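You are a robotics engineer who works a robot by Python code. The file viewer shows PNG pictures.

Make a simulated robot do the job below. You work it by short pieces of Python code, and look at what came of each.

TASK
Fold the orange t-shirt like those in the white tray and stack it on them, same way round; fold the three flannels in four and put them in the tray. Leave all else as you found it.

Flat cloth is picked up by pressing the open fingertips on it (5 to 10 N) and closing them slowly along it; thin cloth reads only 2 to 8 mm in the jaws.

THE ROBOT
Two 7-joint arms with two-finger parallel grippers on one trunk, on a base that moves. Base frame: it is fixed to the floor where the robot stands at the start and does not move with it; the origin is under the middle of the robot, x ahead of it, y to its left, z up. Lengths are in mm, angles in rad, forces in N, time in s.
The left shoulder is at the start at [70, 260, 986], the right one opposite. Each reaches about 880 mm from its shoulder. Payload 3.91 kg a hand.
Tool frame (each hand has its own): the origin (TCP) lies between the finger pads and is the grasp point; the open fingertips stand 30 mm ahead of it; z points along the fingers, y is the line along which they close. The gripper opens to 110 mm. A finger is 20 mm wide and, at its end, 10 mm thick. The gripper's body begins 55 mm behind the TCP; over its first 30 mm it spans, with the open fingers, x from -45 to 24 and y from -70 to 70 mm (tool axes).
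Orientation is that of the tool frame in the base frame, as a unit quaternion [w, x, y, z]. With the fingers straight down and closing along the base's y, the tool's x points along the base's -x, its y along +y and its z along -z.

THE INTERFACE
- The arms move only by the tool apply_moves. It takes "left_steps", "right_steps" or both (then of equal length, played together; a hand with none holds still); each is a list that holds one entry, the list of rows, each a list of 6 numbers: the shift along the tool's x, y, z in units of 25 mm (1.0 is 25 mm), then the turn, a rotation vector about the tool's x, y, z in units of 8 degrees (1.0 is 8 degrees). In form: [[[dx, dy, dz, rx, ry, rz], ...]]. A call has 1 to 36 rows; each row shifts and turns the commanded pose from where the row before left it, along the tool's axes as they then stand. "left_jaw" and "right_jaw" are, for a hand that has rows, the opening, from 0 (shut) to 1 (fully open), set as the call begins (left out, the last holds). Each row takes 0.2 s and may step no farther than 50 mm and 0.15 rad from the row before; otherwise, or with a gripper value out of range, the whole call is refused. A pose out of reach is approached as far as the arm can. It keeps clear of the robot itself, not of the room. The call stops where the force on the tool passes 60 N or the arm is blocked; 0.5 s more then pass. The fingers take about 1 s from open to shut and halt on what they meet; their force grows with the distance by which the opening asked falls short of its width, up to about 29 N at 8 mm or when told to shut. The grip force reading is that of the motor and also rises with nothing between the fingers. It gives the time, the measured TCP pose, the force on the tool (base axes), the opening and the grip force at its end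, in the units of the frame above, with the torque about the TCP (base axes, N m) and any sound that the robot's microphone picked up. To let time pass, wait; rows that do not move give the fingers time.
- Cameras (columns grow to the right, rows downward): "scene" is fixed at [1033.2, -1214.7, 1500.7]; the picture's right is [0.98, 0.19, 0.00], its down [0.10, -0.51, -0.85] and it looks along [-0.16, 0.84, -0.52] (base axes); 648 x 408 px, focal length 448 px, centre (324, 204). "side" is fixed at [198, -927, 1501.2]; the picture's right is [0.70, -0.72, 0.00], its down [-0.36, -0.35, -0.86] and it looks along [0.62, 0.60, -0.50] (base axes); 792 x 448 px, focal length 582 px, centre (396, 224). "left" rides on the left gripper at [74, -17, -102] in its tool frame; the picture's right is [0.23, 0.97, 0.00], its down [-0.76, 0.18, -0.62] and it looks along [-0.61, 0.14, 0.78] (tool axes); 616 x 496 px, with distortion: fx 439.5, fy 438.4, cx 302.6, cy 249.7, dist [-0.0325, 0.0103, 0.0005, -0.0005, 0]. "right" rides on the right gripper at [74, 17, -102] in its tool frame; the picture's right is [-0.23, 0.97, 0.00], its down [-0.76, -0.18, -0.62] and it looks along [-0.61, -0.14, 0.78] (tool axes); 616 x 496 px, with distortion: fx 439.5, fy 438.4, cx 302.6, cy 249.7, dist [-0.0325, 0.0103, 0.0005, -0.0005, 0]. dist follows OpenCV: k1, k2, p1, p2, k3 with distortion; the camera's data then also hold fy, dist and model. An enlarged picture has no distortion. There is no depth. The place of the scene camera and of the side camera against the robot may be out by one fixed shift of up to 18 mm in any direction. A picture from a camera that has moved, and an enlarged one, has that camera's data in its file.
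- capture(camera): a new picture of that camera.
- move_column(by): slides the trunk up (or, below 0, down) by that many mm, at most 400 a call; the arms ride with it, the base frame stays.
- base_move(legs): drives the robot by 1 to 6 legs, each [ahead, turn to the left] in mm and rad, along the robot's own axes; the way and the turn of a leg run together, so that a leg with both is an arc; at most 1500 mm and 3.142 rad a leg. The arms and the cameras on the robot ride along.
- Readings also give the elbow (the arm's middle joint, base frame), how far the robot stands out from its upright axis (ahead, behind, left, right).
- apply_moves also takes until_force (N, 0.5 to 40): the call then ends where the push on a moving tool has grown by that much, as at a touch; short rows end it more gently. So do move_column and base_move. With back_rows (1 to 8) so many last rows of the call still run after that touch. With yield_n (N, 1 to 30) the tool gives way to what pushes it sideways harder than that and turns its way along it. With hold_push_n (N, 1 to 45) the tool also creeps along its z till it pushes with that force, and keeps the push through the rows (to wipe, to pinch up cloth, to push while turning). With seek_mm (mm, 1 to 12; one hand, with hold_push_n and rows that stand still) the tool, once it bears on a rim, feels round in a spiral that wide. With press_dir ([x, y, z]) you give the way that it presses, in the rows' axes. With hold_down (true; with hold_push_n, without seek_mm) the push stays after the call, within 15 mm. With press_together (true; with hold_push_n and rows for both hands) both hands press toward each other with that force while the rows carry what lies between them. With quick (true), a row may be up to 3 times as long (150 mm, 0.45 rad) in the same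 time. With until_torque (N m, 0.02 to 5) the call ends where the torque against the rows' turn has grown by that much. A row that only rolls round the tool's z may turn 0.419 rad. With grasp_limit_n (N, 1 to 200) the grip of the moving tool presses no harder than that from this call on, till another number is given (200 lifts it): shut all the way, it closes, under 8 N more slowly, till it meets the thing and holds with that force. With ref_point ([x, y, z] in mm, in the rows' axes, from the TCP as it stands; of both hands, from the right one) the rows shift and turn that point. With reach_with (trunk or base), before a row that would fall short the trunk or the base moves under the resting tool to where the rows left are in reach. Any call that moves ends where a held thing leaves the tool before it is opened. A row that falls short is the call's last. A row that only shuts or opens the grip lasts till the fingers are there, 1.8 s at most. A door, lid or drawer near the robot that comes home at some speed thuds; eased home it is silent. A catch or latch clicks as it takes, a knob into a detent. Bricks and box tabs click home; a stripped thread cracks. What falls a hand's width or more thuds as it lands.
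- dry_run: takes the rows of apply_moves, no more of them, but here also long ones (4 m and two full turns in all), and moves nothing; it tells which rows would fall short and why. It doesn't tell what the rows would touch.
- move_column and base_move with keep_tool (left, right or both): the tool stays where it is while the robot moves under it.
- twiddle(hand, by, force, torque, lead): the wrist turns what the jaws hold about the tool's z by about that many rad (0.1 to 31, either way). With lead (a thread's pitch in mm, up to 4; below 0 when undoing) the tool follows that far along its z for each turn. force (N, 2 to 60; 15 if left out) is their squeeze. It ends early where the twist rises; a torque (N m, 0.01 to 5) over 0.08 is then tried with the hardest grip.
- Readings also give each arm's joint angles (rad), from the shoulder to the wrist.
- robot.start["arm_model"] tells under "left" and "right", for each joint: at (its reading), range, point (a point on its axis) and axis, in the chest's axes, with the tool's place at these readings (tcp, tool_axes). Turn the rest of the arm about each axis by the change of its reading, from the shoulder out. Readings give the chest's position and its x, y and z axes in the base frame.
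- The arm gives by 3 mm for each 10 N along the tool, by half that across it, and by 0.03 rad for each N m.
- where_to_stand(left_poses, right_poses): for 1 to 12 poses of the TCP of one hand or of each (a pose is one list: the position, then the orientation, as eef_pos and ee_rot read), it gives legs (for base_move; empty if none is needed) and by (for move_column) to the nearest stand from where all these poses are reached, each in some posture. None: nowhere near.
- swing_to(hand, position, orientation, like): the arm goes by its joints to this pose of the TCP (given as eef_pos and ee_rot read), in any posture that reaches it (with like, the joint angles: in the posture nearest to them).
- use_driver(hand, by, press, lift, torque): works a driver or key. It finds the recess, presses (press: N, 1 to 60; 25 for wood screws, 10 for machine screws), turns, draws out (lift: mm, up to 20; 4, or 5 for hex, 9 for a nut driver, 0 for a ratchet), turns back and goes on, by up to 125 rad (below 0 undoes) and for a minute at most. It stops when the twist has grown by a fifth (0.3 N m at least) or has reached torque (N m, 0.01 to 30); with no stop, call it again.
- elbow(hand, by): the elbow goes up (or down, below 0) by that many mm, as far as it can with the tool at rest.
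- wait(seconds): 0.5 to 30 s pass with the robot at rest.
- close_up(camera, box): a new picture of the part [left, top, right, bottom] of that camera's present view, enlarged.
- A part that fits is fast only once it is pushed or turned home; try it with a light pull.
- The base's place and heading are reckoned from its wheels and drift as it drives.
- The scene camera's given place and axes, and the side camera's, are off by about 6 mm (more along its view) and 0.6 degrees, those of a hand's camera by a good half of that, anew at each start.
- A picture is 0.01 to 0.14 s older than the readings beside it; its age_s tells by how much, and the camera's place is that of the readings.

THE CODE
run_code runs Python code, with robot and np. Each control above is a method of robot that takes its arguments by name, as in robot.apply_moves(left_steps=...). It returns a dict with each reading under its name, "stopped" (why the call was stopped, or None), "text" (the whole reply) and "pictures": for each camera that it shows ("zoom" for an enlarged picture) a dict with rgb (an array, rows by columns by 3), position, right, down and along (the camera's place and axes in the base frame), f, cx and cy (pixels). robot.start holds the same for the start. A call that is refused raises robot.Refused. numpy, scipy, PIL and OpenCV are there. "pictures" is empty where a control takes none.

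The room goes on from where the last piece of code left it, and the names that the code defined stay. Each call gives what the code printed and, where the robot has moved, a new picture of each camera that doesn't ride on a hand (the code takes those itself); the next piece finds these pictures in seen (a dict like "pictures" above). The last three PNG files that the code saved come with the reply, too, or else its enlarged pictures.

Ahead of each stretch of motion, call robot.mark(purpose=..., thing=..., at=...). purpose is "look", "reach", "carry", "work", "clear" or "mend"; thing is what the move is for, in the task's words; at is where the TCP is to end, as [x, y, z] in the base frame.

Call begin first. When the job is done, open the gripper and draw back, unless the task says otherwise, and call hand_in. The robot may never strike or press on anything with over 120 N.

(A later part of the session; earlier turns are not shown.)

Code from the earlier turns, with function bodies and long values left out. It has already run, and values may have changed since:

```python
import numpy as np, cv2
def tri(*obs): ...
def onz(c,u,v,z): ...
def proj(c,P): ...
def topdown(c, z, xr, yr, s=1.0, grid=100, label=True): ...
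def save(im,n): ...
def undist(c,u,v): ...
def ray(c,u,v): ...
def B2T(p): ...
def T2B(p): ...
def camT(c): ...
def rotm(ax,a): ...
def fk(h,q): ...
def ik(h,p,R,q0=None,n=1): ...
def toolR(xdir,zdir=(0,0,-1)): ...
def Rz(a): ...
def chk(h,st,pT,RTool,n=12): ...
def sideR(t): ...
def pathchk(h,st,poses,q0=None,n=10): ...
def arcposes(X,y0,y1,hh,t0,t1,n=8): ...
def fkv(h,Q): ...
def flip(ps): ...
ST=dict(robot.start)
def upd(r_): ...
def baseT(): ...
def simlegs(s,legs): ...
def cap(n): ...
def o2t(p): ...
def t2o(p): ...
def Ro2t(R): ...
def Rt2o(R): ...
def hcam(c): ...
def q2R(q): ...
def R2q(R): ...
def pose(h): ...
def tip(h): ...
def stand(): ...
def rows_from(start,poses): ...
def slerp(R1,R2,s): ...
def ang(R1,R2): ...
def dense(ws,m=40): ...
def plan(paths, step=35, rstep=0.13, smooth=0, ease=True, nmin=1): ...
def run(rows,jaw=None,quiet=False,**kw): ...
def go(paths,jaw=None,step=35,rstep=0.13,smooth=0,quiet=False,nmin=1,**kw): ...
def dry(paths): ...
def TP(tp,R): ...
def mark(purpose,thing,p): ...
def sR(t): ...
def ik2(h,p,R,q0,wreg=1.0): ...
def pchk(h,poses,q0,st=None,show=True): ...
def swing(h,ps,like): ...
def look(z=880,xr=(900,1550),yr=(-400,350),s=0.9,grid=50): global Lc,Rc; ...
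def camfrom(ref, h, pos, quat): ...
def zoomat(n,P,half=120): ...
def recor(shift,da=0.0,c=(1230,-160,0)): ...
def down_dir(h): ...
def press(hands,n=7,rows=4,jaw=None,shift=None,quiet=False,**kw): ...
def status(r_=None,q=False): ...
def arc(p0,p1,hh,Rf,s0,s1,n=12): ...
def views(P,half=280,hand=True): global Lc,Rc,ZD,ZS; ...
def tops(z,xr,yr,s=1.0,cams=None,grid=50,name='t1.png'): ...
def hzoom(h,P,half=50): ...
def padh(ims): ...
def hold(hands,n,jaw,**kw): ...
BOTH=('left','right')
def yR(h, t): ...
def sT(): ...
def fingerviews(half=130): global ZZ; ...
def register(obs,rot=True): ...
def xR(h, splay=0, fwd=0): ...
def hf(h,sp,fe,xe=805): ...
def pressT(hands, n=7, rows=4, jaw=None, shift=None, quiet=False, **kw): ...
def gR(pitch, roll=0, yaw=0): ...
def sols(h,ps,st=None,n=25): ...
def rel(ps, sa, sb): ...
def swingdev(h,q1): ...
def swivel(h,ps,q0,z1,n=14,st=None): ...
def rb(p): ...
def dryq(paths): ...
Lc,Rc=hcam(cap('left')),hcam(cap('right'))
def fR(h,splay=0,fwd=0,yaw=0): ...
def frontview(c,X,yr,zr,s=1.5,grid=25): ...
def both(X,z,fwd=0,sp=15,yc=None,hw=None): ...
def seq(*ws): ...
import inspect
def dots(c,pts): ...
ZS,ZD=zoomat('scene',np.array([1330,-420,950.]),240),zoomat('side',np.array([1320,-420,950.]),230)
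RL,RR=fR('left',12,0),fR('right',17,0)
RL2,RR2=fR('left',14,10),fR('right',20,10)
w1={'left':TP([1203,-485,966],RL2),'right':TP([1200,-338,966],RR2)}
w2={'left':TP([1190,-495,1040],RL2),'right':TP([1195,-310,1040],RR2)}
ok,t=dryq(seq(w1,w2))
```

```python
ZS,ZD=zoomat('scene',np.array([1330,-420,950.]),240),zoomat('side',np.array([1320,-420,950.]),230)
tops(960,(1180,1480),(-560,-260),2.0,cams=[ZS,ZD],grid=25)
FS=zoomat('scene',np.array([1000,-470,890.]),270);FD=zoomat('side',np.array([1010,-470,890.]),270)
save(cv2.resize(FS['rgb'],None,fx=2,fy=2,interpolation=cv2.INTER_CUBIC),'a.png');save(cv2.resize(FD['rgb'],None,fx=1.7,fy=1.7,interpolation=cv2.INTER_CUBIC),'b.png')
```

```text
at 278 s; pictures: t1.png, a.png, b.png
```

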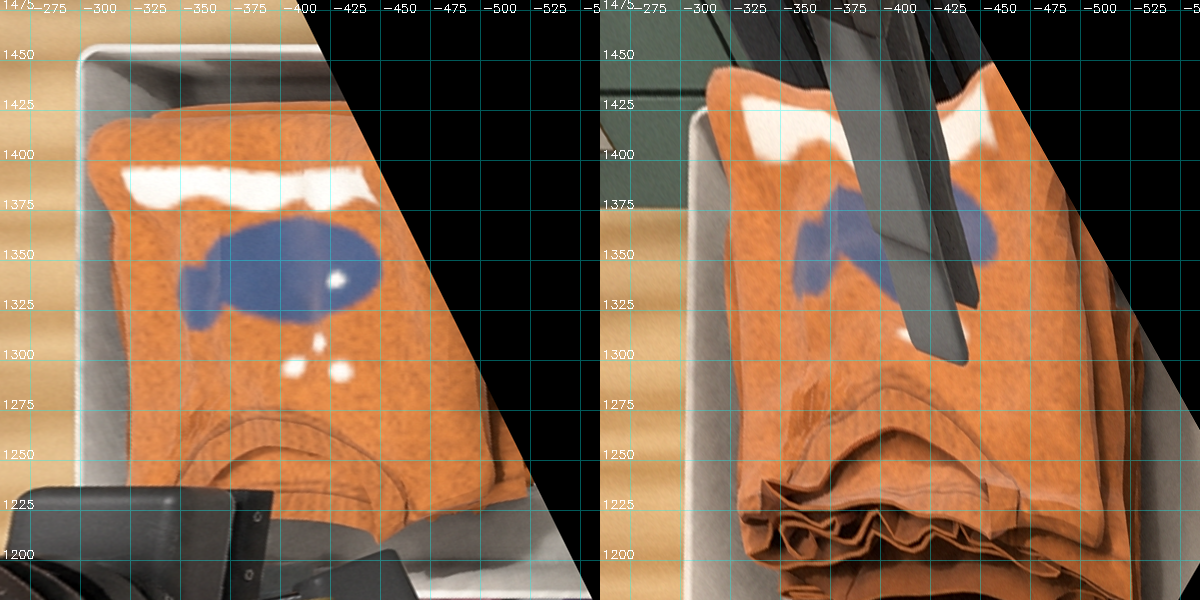

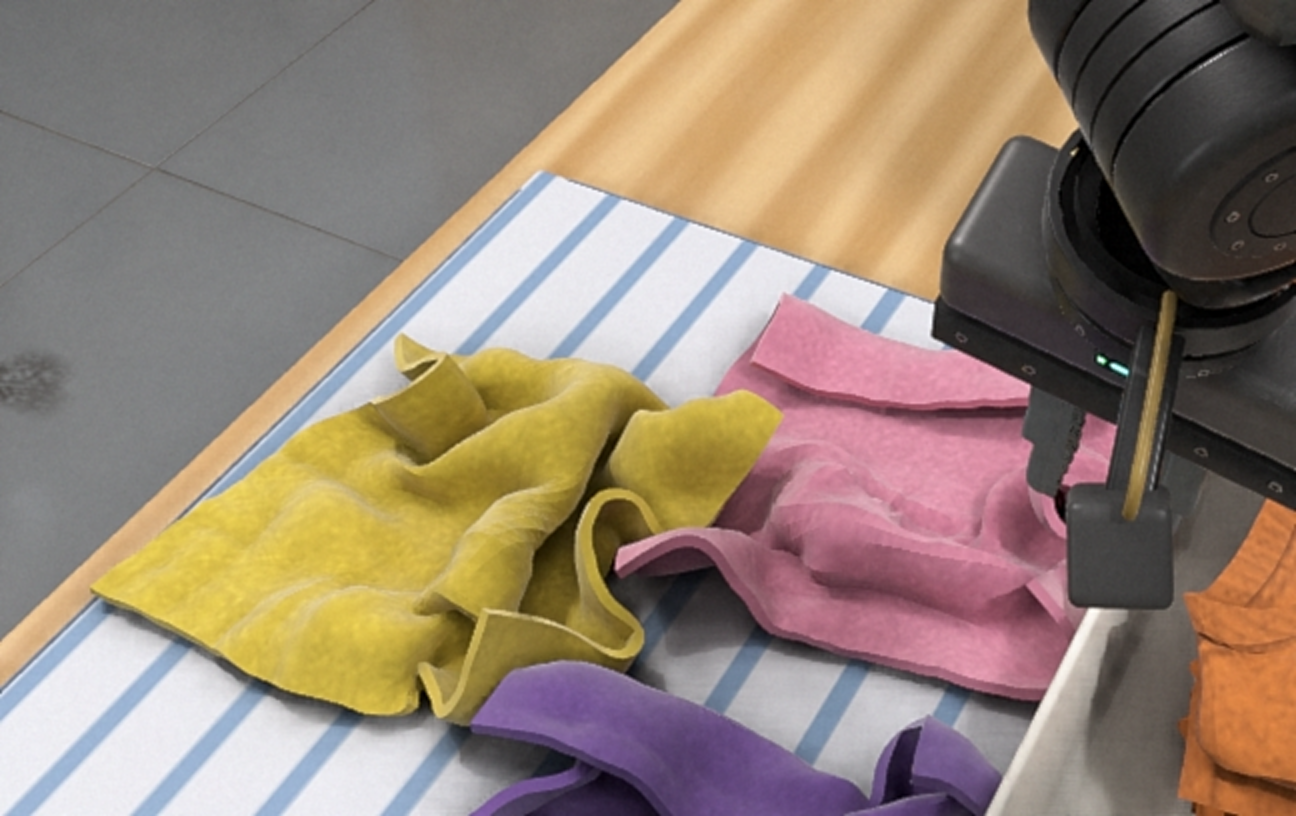

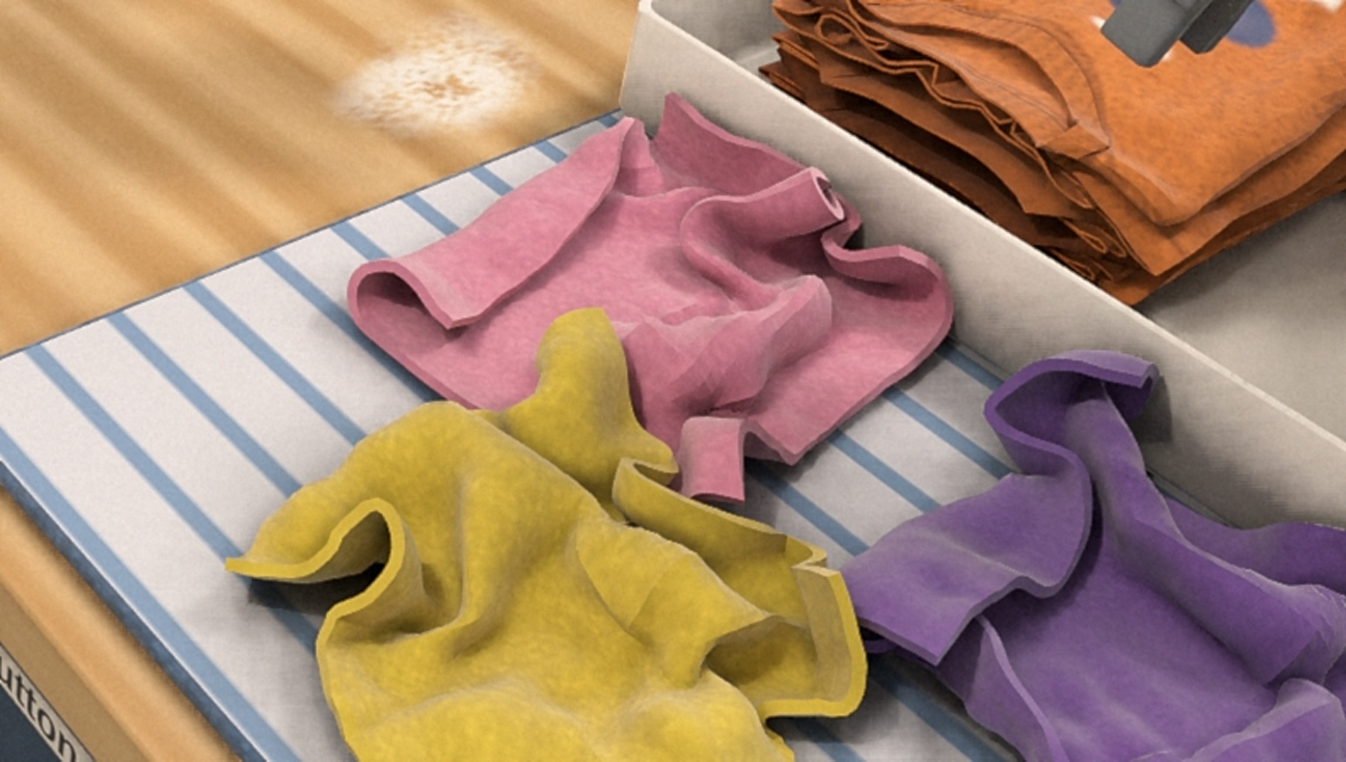

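```python
def pf(name,*obs):
    p,e=tri(*obs);print(name,p.round(0),e);return p
P1=pf('P1',(FS,750/2,365/2),(FD,447/1.7,325/1.7))
P3=pf('P3',(FS,620/2,574/2),(FD,742/1.7,500/1.7))
Y2=pf('Y2',(FS,400/2,338/2),(FD,228/1.7,565/1.7))
Y3=pf('Y3',(FS,782/2,418/2),(FD,605/1.7,310/1.7))
Y4=pf('Y4',(FS,487/2,612/2),(FD,840/1.7,572/1.7))
V1=pf('V1',(FS,473/2,727/2),(FD,937/1.7,660/1.7))
print('Y1',onz(FS,95/2,588/2,886))
def four(P,half=70,hands=BOTH):
    global Lc,Rc,Z4
    Lc,Rc=hcam(cap('left')),hcam(cap('right'))
    Z4={}
    for n in('scene','side'):
        try: Z4[n]=zoomat(n,P,half*1.3)
        except Exception as e: print(n,e)
    for h in hands:
        try: Z4[h]=hzoom(h,P,half)
        except Exception as e: print(h,e)
    save(padh([Z4[n]['rgb'] for n in('scene','side') if n in Z4]),'z.png')
    hs=[Z4[n]['rgb'] for n in hands if n in Z4]
    if hs: save(padh(hs),'h.png')
    print({k:v['rgb'].shape[:2] for k,v in Z4.items()})
four(np.array([1020,-410,915.]),70)
```

```text
P1 [ 990. -371.  904.] [1.0, 1.0]
P3 [1006. -498.  913.] [1.6, 1.6]
Y2 [ 840. -422.  900.] [1.2, 1.2]
Y3 [1028. -411.  925.] [1.5, 1.5]
Y4 [ 986. -549.  936.] [1.9, 1.9]
V1 [1000. -579.  918.] [2.2, 2.2]
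Y1 [ 811.19117531 -573.97689358  886.        ]
{'scene': (408, 648), 'side': (448, 792), 'left': (500, 616), 'right': (500, 616)}
at 278 s; pictures: z.png, h.png
```

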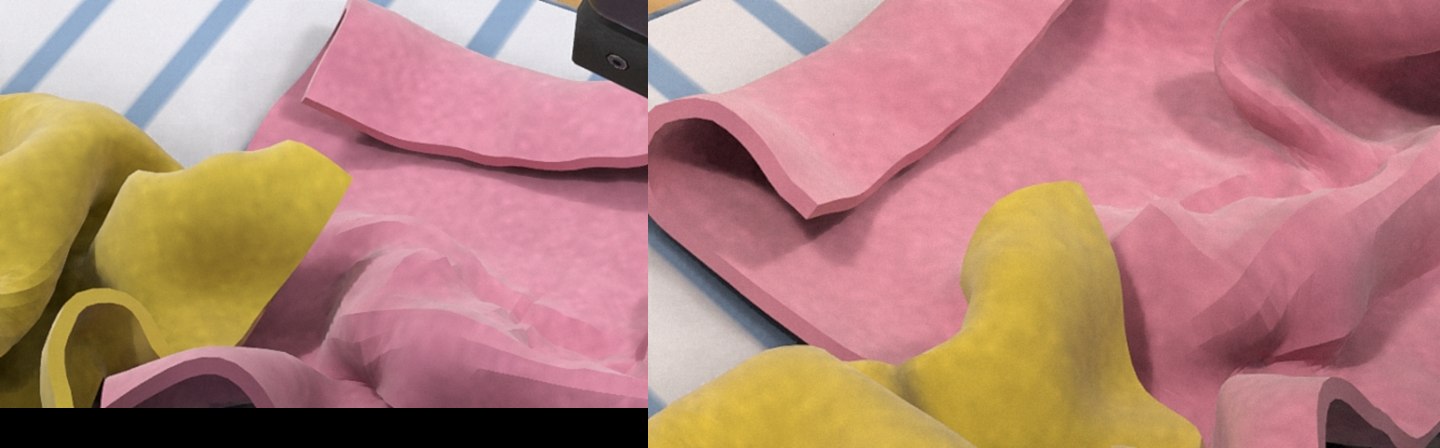

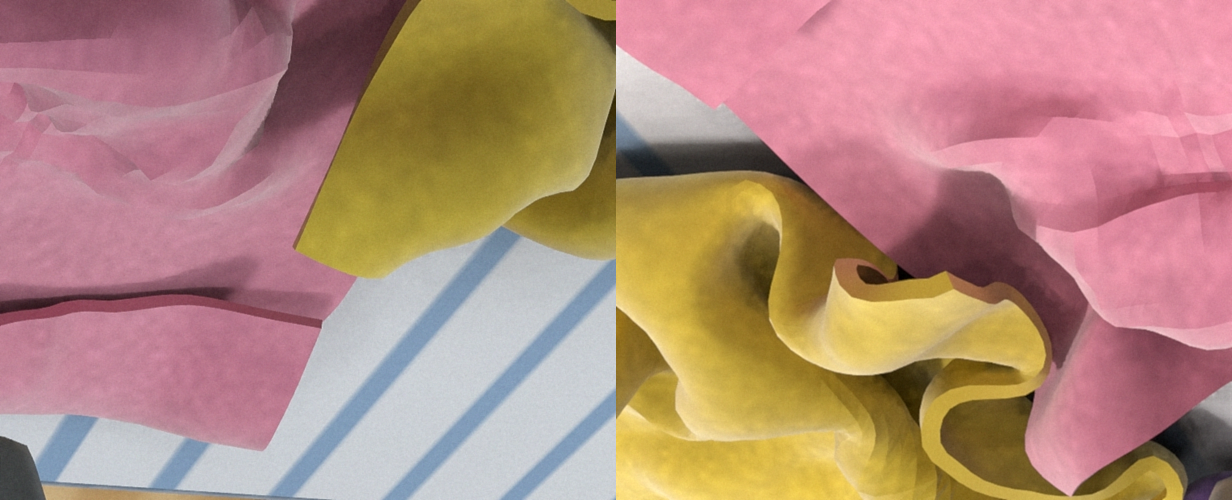

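```python
z=Z4
pf('Y3 fixed',(z['scene'],350,177),(z['side'],435,183))
pf('Y3 hands',(z['left'],297,249),(z['right'],330,273))
pf('curl fixed+',(z['scene'],295,142),(z['left'],372,278),(z['right'],229,262))
pf('curl hands',(z['left'],372,278),(z['right'],229,262))
pf('P1 fixed',(z['scene'],302,100),(z['side'],810-648,212))
pf('P1 hands',(z['left'],321,323),(z['right'],720-616,105))
pf('shoulder',(z['scene'],133,172),(z['left'],578,190))
# edge toward -Y: intersect the left view's plane with the right view's rays
for uvr in ((385,288),(425,335)):
    o,d=ray(z['right'],*uvr)
    for s in range(250,420,10):
        q=o+d*s;u,v=proj(z['left'],q);us,vs=proj(z['scene'],q)
        if 250<u<480 and -100<v<260: print(uvr,q.round(0),np.round([u,v,us,vs]))
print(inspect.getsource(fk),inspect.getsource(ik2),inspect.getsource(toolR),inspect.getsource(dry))
print(ST['left_joint angles'],ST['right_joint angles'])
for h in BOTH: print(h,[np.round(j['range'],2).tolist() for j in robot.start['arm_model'][h]['joints']] if 'joints' in robot.start['arm_model'][h] else robot.start['arm_model'][h])
```

```text
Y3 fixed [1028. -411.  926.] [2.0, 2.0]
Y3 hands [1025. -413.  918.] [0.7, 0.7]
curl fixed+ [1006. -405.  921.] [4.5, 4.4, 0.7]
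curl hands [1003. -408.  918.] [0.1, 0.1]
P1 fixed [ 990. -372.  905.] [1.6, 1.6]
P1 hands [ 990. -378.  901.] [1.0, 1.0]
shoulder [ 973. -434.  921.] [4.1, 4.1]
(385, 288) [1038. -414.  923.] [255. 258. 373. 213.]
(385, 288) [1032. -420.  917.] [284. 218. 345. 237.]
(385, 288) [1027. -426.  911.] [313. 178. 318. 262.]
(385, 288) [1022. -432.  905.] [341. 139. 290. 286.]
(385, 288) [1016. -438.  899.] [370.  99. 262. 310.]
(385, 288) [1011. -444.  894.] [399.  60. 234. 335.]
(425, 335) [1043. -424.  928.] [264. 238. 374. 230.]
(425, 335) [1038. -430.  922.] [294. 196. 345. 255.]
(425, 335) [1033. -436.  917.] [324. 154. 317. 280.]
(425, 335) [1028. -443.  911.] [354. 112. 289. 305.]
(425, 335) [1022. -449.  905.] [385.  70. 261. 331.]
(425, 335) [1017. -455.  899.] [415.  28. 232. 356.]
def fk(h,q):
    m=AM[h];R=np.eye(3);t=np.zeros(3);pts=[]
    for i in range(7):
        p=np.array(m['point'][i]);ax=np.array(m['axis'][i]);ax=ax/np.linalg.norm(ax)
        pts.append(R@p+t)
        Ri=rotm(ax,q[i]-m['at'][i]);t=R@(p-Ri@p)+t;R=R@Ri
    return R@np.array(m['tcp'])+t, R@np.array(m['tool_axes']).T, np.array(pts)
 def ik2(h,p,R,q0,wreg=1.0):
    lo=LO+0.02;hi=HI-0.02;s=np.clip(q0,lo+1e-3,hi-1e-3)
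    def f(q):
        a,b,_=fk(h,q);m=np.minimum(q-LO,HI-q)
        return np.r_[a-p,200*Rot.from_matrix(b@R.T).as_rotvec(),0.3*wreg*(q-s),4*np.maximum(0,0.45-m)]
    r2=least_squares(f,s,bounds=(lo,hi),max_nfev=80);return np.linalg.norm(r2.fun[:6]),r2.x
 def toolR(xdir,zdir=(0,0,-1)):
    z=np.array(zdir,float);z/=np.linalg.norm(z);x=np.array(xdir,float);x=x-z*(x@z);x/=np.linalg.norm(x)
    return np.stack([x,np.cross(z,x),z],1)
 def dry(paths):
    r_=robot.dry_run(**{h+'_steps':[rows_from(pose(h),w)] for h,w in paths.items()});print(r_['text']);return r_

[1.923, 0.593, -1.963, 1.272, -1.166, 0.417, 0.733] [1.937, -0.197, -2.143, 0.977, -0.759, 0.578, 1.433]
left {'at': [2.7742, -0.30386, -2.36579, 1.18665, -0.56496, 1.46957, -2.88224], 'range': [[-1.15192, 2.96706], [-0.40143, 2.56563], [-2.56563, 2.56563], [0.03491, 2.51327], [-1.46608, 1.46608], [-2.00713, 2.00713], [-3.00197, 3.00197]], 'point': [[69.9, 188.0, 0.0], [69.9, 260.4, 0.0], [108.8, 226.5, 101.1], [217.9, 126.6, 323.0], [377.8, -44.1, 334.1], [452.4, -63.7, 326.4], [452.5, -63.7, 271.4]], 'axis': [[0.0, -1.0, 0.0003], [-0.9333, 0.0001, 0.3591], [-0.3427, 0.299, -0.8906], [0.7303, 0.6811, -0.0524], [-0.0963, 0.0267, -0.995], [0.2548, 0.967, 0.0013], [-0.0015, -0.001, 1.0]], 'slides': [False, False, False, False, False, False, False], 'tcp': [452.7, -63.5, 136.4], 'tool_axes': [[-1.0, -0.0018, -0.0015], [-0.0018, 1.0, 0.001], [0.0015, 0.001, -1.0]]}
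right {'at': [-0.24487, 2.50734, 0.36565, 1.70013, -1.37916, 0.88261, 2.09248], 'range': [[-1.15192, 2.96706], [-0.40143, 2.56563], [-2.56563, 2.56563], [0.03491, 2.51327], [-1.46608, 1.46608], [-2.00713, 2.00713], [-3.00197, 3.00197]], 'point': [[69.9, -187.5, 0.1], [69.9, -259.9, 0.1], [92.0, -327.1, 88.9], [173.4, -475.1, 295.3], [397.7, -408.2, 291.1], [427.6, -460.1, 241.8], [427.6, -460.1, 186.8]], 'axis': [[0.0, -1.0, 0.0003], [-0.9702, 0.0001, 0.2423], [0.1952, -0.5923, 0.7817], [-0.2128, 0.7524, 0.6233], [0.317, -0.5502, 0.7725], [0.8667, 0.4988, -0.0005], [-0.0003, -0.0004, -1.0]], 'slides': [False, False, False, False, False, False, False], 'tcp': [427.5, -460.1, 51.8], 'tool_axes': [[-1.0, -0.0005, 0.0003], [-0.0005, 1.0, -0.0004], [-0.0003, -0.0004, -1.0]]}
at 278 s; pictures: none, as the robot has not moved
```

```python
def unit(v): v=np.array(v,float);return v/np.linalg.norm(v)
def gripR(zd,n,xhint):
    zd=unit(zd);y=unit(np.array(n)-zd*(np.array(n)@zd));x=np.cross(y,zd)
    if x@np.array(xhint)<0: x,y=-x,-y
    return np.stack([x,y,zd],1)
n=unit([-0.123,-0.543,0.82])
RG=gripR((-0.64,-0.25,-0.73),n,(1,-1,0));print(RG.round(2))
G=np.array([1008,-426,905.])
Lp=[TP(G-60*RG[:,2],RG),TP(G,RG),TP([1040,-415,1050],RG),TP([1080,-380,1290],fR('left',10,55)),TP([1130,-150,1300],fR('left',20,50,-15)),TP([1290,-90,1300],fR('left',30,15))]
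pchk('left',Lp,ST['left_joint angles'])
print(dryq({'left':Lp}))
Rp=[TP([1290,-60,1100],fR('right',40,0)),TP([1310,90,1070],fR('right',70,0))]
pchk('right',Rp+[TP([1300,-40,1050],fR('right',75,0)),TP([1300,150,1250],fR('right',30,0))],ST['right_joint angles'])
print(dryq({'right':Rp}))
```

```text
[[ 0.66 -0.4  -0.64]
 [-0.67 -0.7  -0.25]
 [-0.35  0.59 -0.73]]
left [1065 -404  971] 0.0 [ 1.61  0.15 -1.93  0.94 -1.01 -0.46  1.67] elbow [1402 -492 1232]
left [1027 -419  927] 0.0 [ 1.47  0.04 -1.87  0.51 -0.84 -0.38  1.37] elbow [1404 -450 1180]
left [1059 -408 1072] 0.0 [ 1.85  0.11 -2.13  0.97 -1.05 -0.2   1.8 ] elbow [1412 -478 1316]
left [1104 -385 1307] 0.0 [ 2.25  0.4  -2.01  1.38 -0.83 -0.05  0.97] elbow [1493 -588 1442]
left [1148 -166 1318] 0.0 [ 2.19  0.11 -1.87  1.2  -0.72  0.2   0.95] elbow [1467 -479 1441]
left [1297 -105 1325] 0.0 [ 2.31  0.   -1.73  1.24 -0.99  0.62  1.52] elbow [1498 -436 1479]
(False, 'left hand would fall short: row 5, 6 (row 5: the arm would meet the other arm; short by 63.0 mm and 0.122 rad; the last pose is in reach with the trunk moved by -50.0 mm; with reach_with the robot looks for a place from which the rows are in reach)')
right [1290  -41 1123] 0.0 [ 2.07  0.69 -2.07  1.73 -0.62  0.63  1.35] elbow [1498  277 1362]
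right [1310  118 1080] 0.0 [ 1.77  1.12 -2.05  1.57 -0.28  1.06  1.1 ] elbow [1586  384 1252]
right [1300  -11 1058] 0.0 [ 1.57  0.95 -1.92  1.69 -0.07  0.78  1.24] elbow [1532  347 1217]
right [1300  165 1276] 0.1 [ 2.5   0.64 -2.48  1.26 -1.22  1.22  0.6 ] elbow [1570  267 1466]
(True, 'every row is in reach')
at 278 s; pictures: scene, side
```

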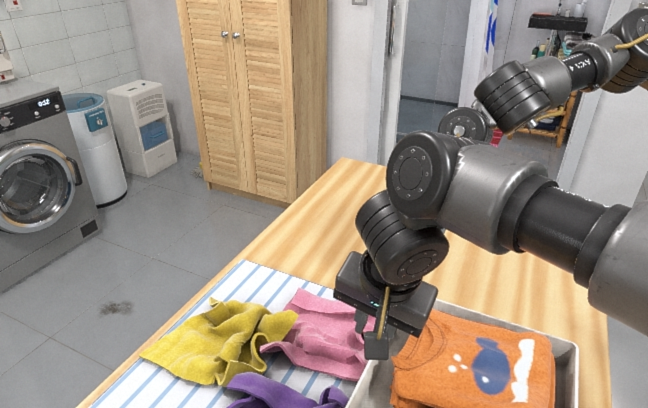

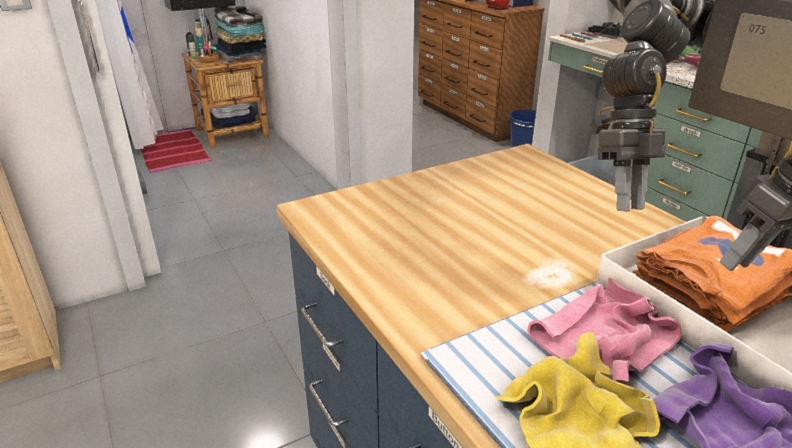

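```python
Lw=[TP([1110,-440,1010],slerp(pose('left')[1],RG,0.6)),TP(G-55*RG[:,2],RG)]
Rw=[TP([1260,-70,1090],fR('right',40,5)),TP([1300,170,1080],fR('right',65,0))]
ok,t=dryq({'left':Lw,'right':Rw});print(t)
if ok:
    mark('reach','yellow flannel corner',TP(G,RG)[0])
    r=go({'left':Lw,'right':Rw},jaw={'left':46,'right':50},step=42,smooth=8)
four(np.array([1015,-420,912.]),70,hands=['left'])
c=Z4['left'];im=c['rgb'].copy()
for s in(1,-1):
    for sx in(1,-1):
        u,v=proj(c,G+s*23*RG[:,1]+sx*10*RG[:,0]);cv2.circle(im,(int(u),int(v)),4,(255,0,0),-1)
u,v=proj(c,np.array([1025,-413,918.]));cv2.circle(im,(int(u),int(v)),4,(0,0,255),-1)
save(padh([im,Lc['rgb']]),'h.png')
```

```text
every row is in reach
l tip [1043.8 -411.4  945.6] F [ 0.1 -0.7  0.7] w 45.5 gf 0.0 q [1.6, 0.1, -1.9, 0.9, -1.0, -0.5, 1.7]
r tip [1299.9  171.1 1078.8] F [-0.1 -0.3  0.5] w 50.2 gf 0.0 q [1.9, 1.1, -2.2, 1.3, -0.6, 1.3, 0.8]
t 281.7 stopped None
{'scene': (408, 648), 'side': (448, 792), 'left': (500, 616)}
at 282 s; pictures: scene, side, z.png, h.png
```

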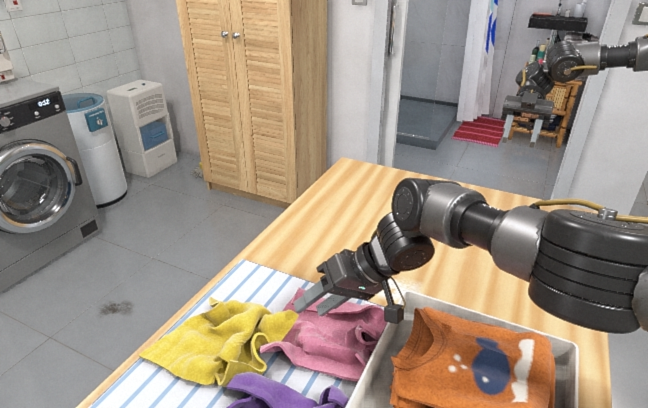

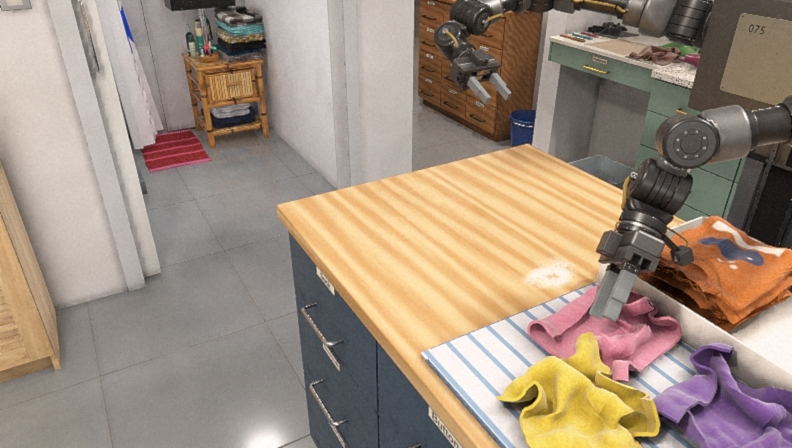

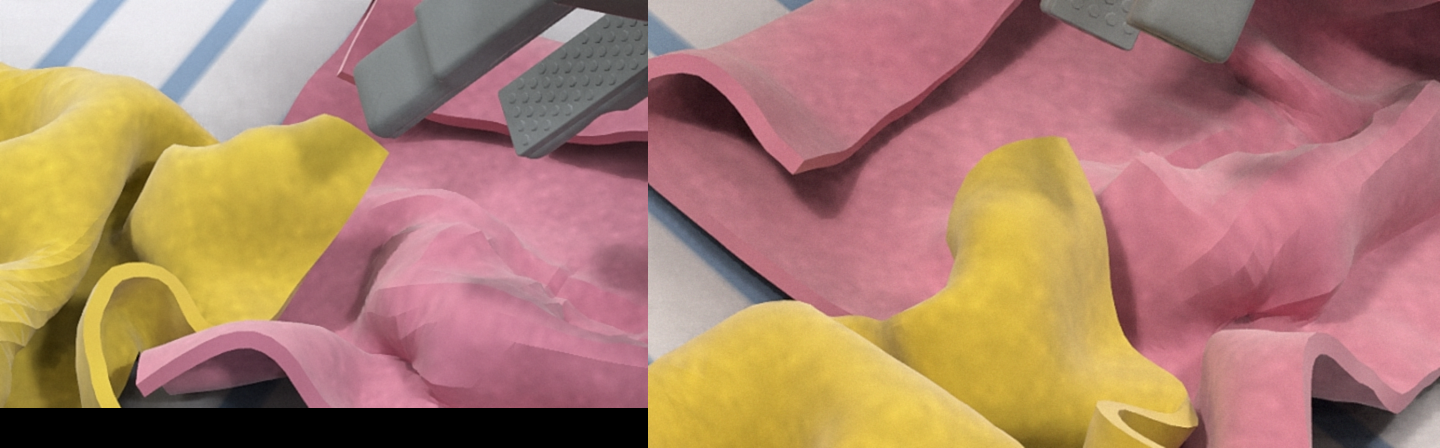

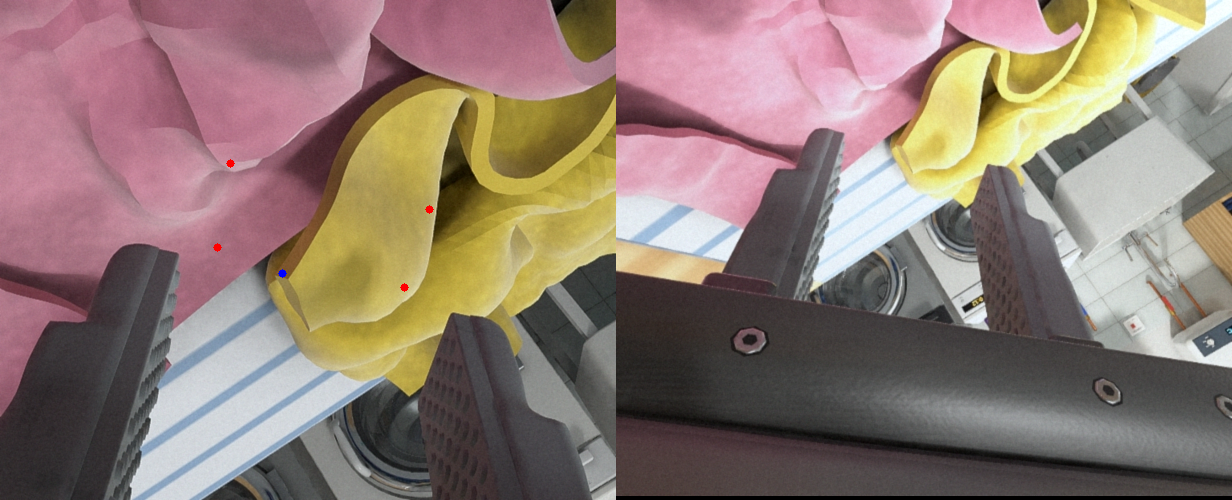

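```python
r=go({'left':[TP(G,RG)]},step=20,quiet=True)
r=hold(['left'],4,0)
four(np.array([1015,-420,912.]),70,hands=['left'])
```

```text
l tip [1007.2 -426.5  904.3] F [-0.3 -0.6  1.2] w 4.0 gf 29.4 q [1.5, 0.0, -2.0, 0.5, -0.8, -0.3, 1.5]
r tip [1299.4  171.2 1078.5] F [-0.1 -0.2  0.2] w 50.2 gf 0.0 q [1.9, 1.1, -2.2, 1.3, -0.6, 1.3, 0.8]
t 284.3 stopped None | left_mean force: [0.09, -0.57, 2.36] / right_mean force: [-0.19, -0.12, 0.29]
{'scene': (408, 648), 'side': (448, 792), 'left': (500, 616)}
at 284 s; pictures: scene, side, z.png, h.png
```

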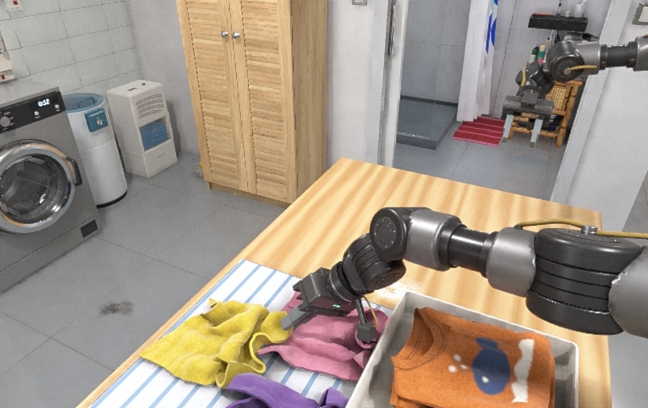

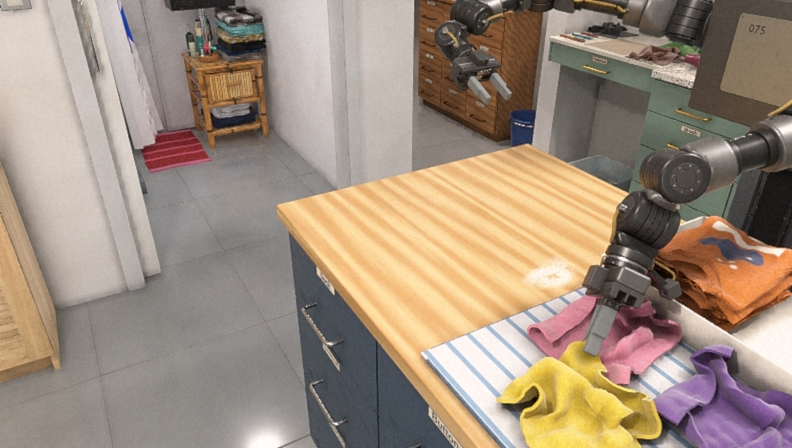

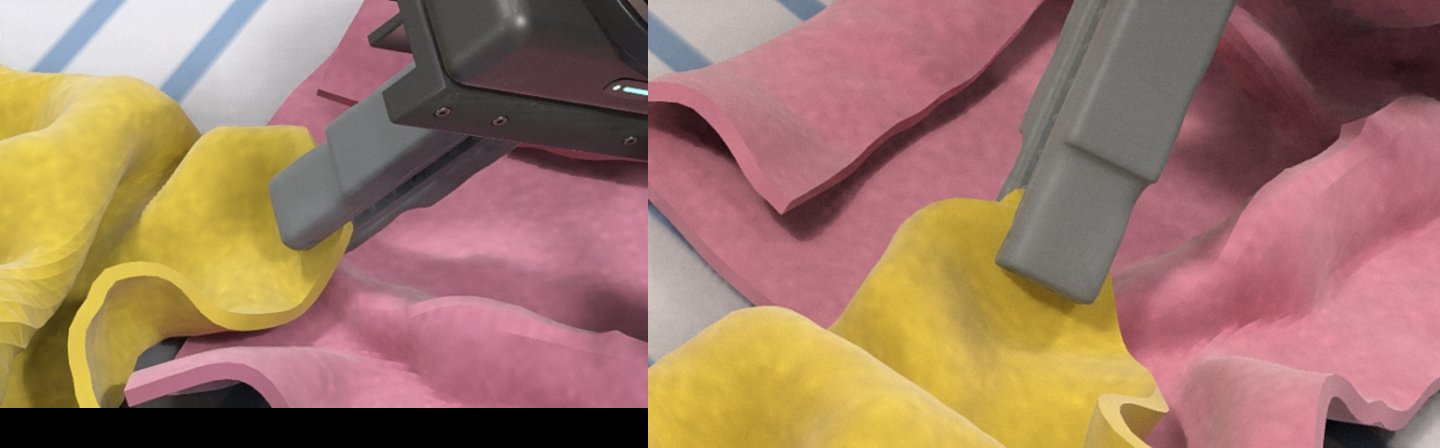

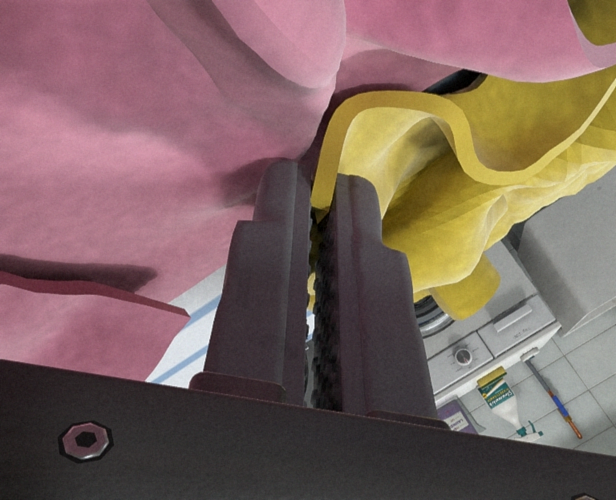

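```python
Lp=[TP([1015,-425,1040],RG),TP([1030,-420,1200],fR('left',5,55)),TP([1060,-370,1350],fR('left',10,55)),TP([1130,-170,1350],fR('left',20,45,-15)),TP([1280,-100,1335],fR('left',25,15))]
ok,t=dryq({'left':Lp});print(t)
if ok:
    mark('carry','yellow flannel',Lp[-1][0])
    r=go({'left':Lp},step=32,smooth=10)
    robot.wait(seconds=1.0)
views(np.array([1280,-100,1130.]),420)
```

```text
every row is in reach
l tip [1278.   -98.3 1335. ] F [ 1.1 -0.5  0.2] w 3.6 gf 29.2 q [2.4, -0.1, -1.8, 0.9, -1.2, 0.8, 1.3]
r tip [1299.2  170.8 1078.5] F [-0.3 -0.2  0.2] w 50.2 gf 0.1 q [1.9, 1.1, -2.2, 1.3, -0.5, 1.3, 0.8]
t 290.5 stopped None
at 292 s; pictures: scene, side, z.png, h.png
```

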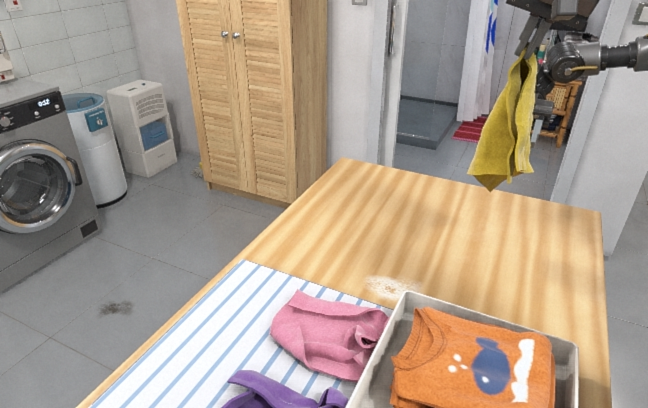

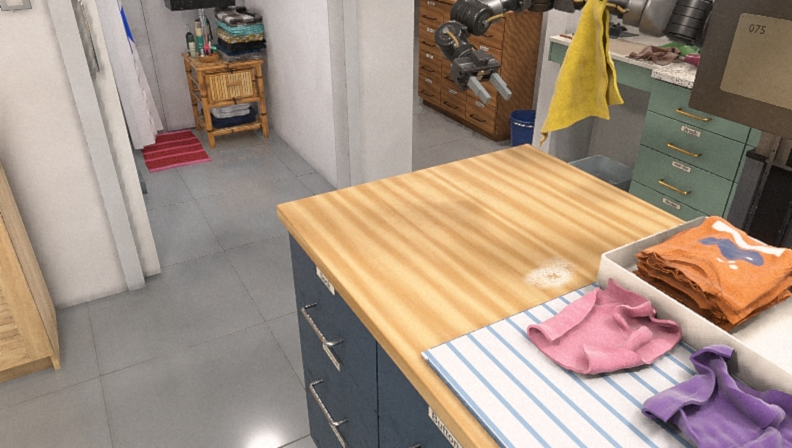

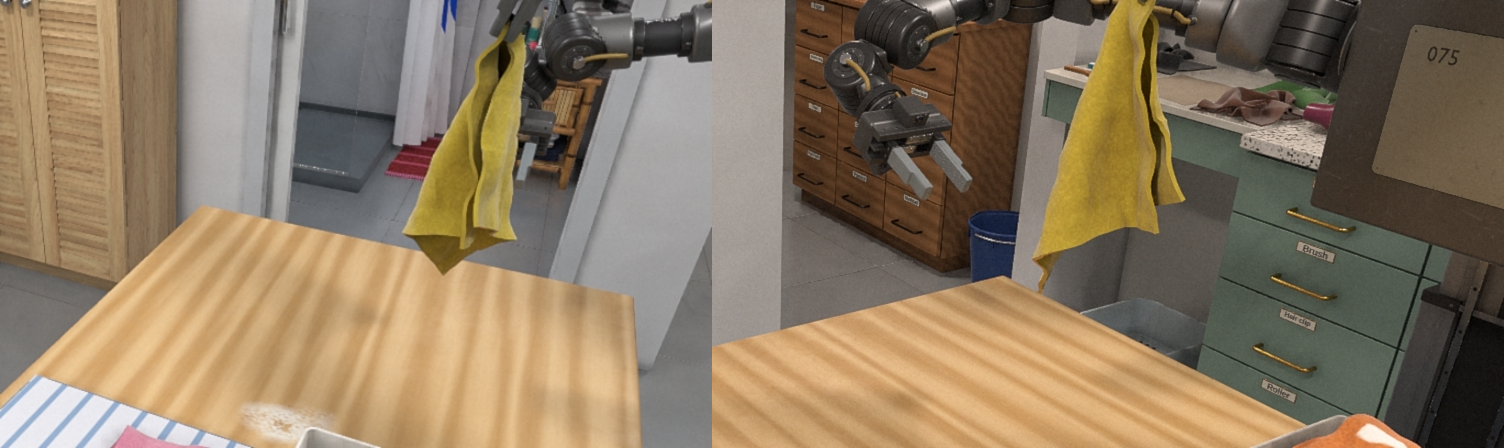

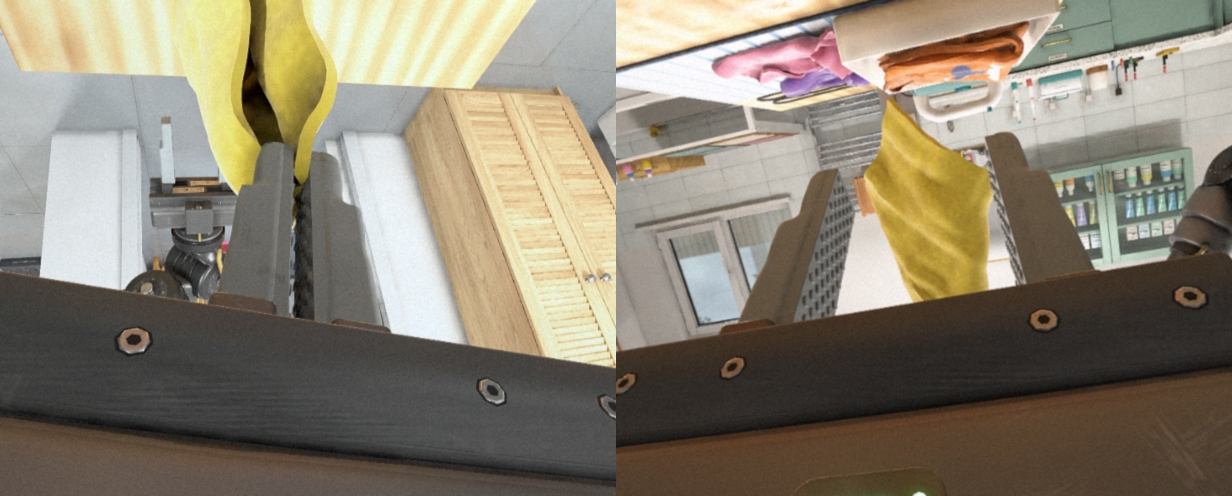

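```python
four(np.array([1270,-130,1090.]),160,hands=['right'])
```

```text
{'scene': (408, 648), 'side': (448, 792), 'right': (500, 616)}
at 294 s; pictures: z.png, h.png
```

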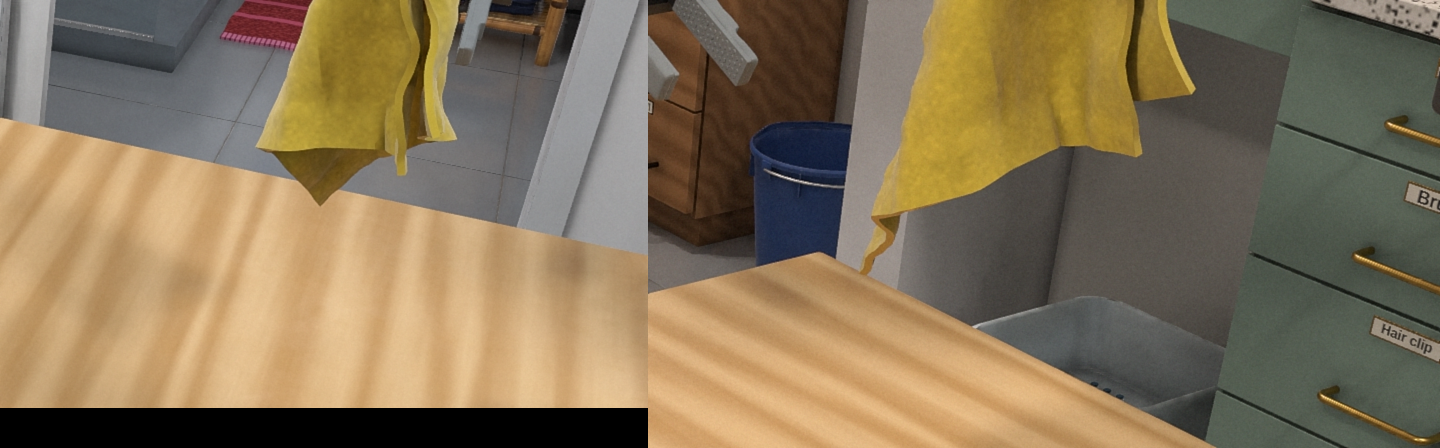

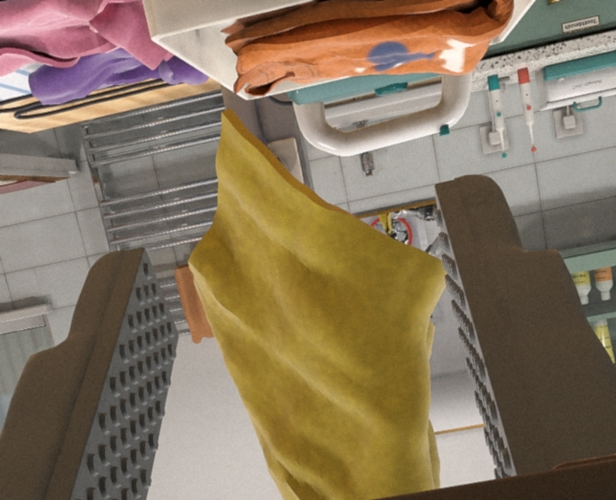

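```python
z=Z4
pf('C',(z['scene'],320,206),(z['side'],864-648,276))
pf('C r',(z['scene'],320,206),(z['side'],864-648,276),(z['right'],226,109))
pf('D(-X)',(z['scene'],402,176),(z['side'],1140-648,156))
pf('B(+X) a',(z['scene'],445,140),(z['side'],1193-648,93))
pf('B(+X) b',(z['scene'],455,140),(z['side'],1193-648,93))
pf('bend -X',(z['scene'],257,148),(z['side'],873-648,216),(z['right'],189,260))
pf('bend +X',(z['scene'],455,140),(z['right'],444,265))
U=zoomat('scene',np.array([1275,-130,1200.]),200);V=zoomat('side',np.array([1275,-130,1180.]),240)
save(padh([U['rgb'],V['rgb']]),'z.png')
```

```text
C [1260.  -21. 1027.] [2.0, 2.0]
C r [1261.  -20. 1027.] [2.3, 1.9, 0.7]
D(-X) [1309. -146. 1125.] [1.5, 1.5]
B(+X) a [1326. -156. 1157.] [1.4, 1.4]
B(+X) b [1331. -152. 1156.] [2.0, 2.0]
bend -X [1220.  -63. 1082.] [3.9, 0.5, 4.1]
bend +X [1333.  -28. 1100.] [0.2, 0.2]
at 297 s; pictures: z.png
```

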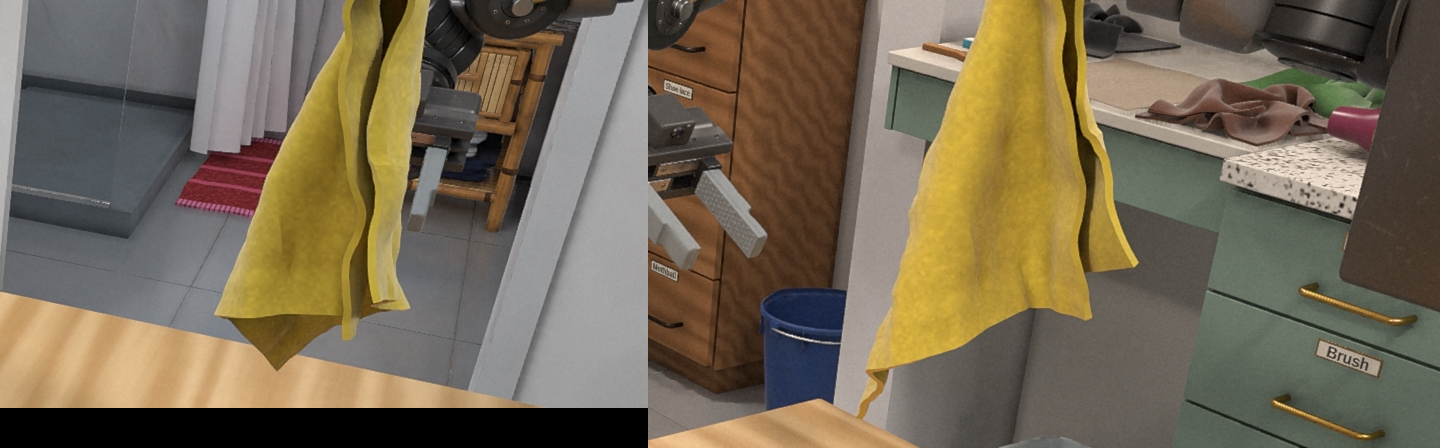

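```python
FL=Rz(np.pi)
Lp=[TP([1295,-105,1300],fR('left',14,10)@Rz(np.pi/2)),TP([1310,-110,1265],fR('left',4,3)@FL)]
pchk('left',Lp+[TP([1230,-130,1130],fR('left',40,0)@FL),TP([1340,-130,890],fR('left',25,40)@FL)],ST['left_joint angles'])
Rp=[TP([1305,160,1070],fR('right',74,0)),TP([1310,130,1060],fR('right',85,0))]
ok,t=dryq({'left':Lp,'right':Rp});print(t)
if ok:
    mark('work','yellow flannel',Lp[-1][0])
    r=go({'left':Lp,'right':Rp},jaw={'right':40},rstep=0.145,smooth=5)
    robot.wait(seconds=0.6)
four(np.array([1310,-90,1100.]),190,hands=['right'])
```

```text
left [1300 -112 1329] 0.0 [ 2.51 -0.24 -2.16  1.02 -0.87  1.08 -0.01] elbow [1551 -348 1508]
left [1312 -112 1295] 0.1 [ 2.52 -0.38 -2.41  0.99 -0.64  1.32 -1.42] elbow [1562 -304 1494]
left [1230 -149 1153] 0.0 [ 2.04  0.12 -2.12  1.28 -0.37  0.71 -1.46] elbow [1436 -482 1386]
left [1357 -143  911] 0.0 [ 1.59  0.04 -2.05  1.95 -0.74 -0.9  -1.64] elbow [1401 -451 1219]
left hand would fall short: row 2 (row 2: the arm would meet the robot's body; short by 23.0 mm and 0.995 rad; the last pose is in reach with the trunk moved by 100.0 mm; with reach_with the robot looks for a place from which the rows are in reach)
{'scene': (408, 648), 'side': (448, 792), 'right': (500, 616)}
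at 297 s; pictures: scene, side, z.png, h.png
```

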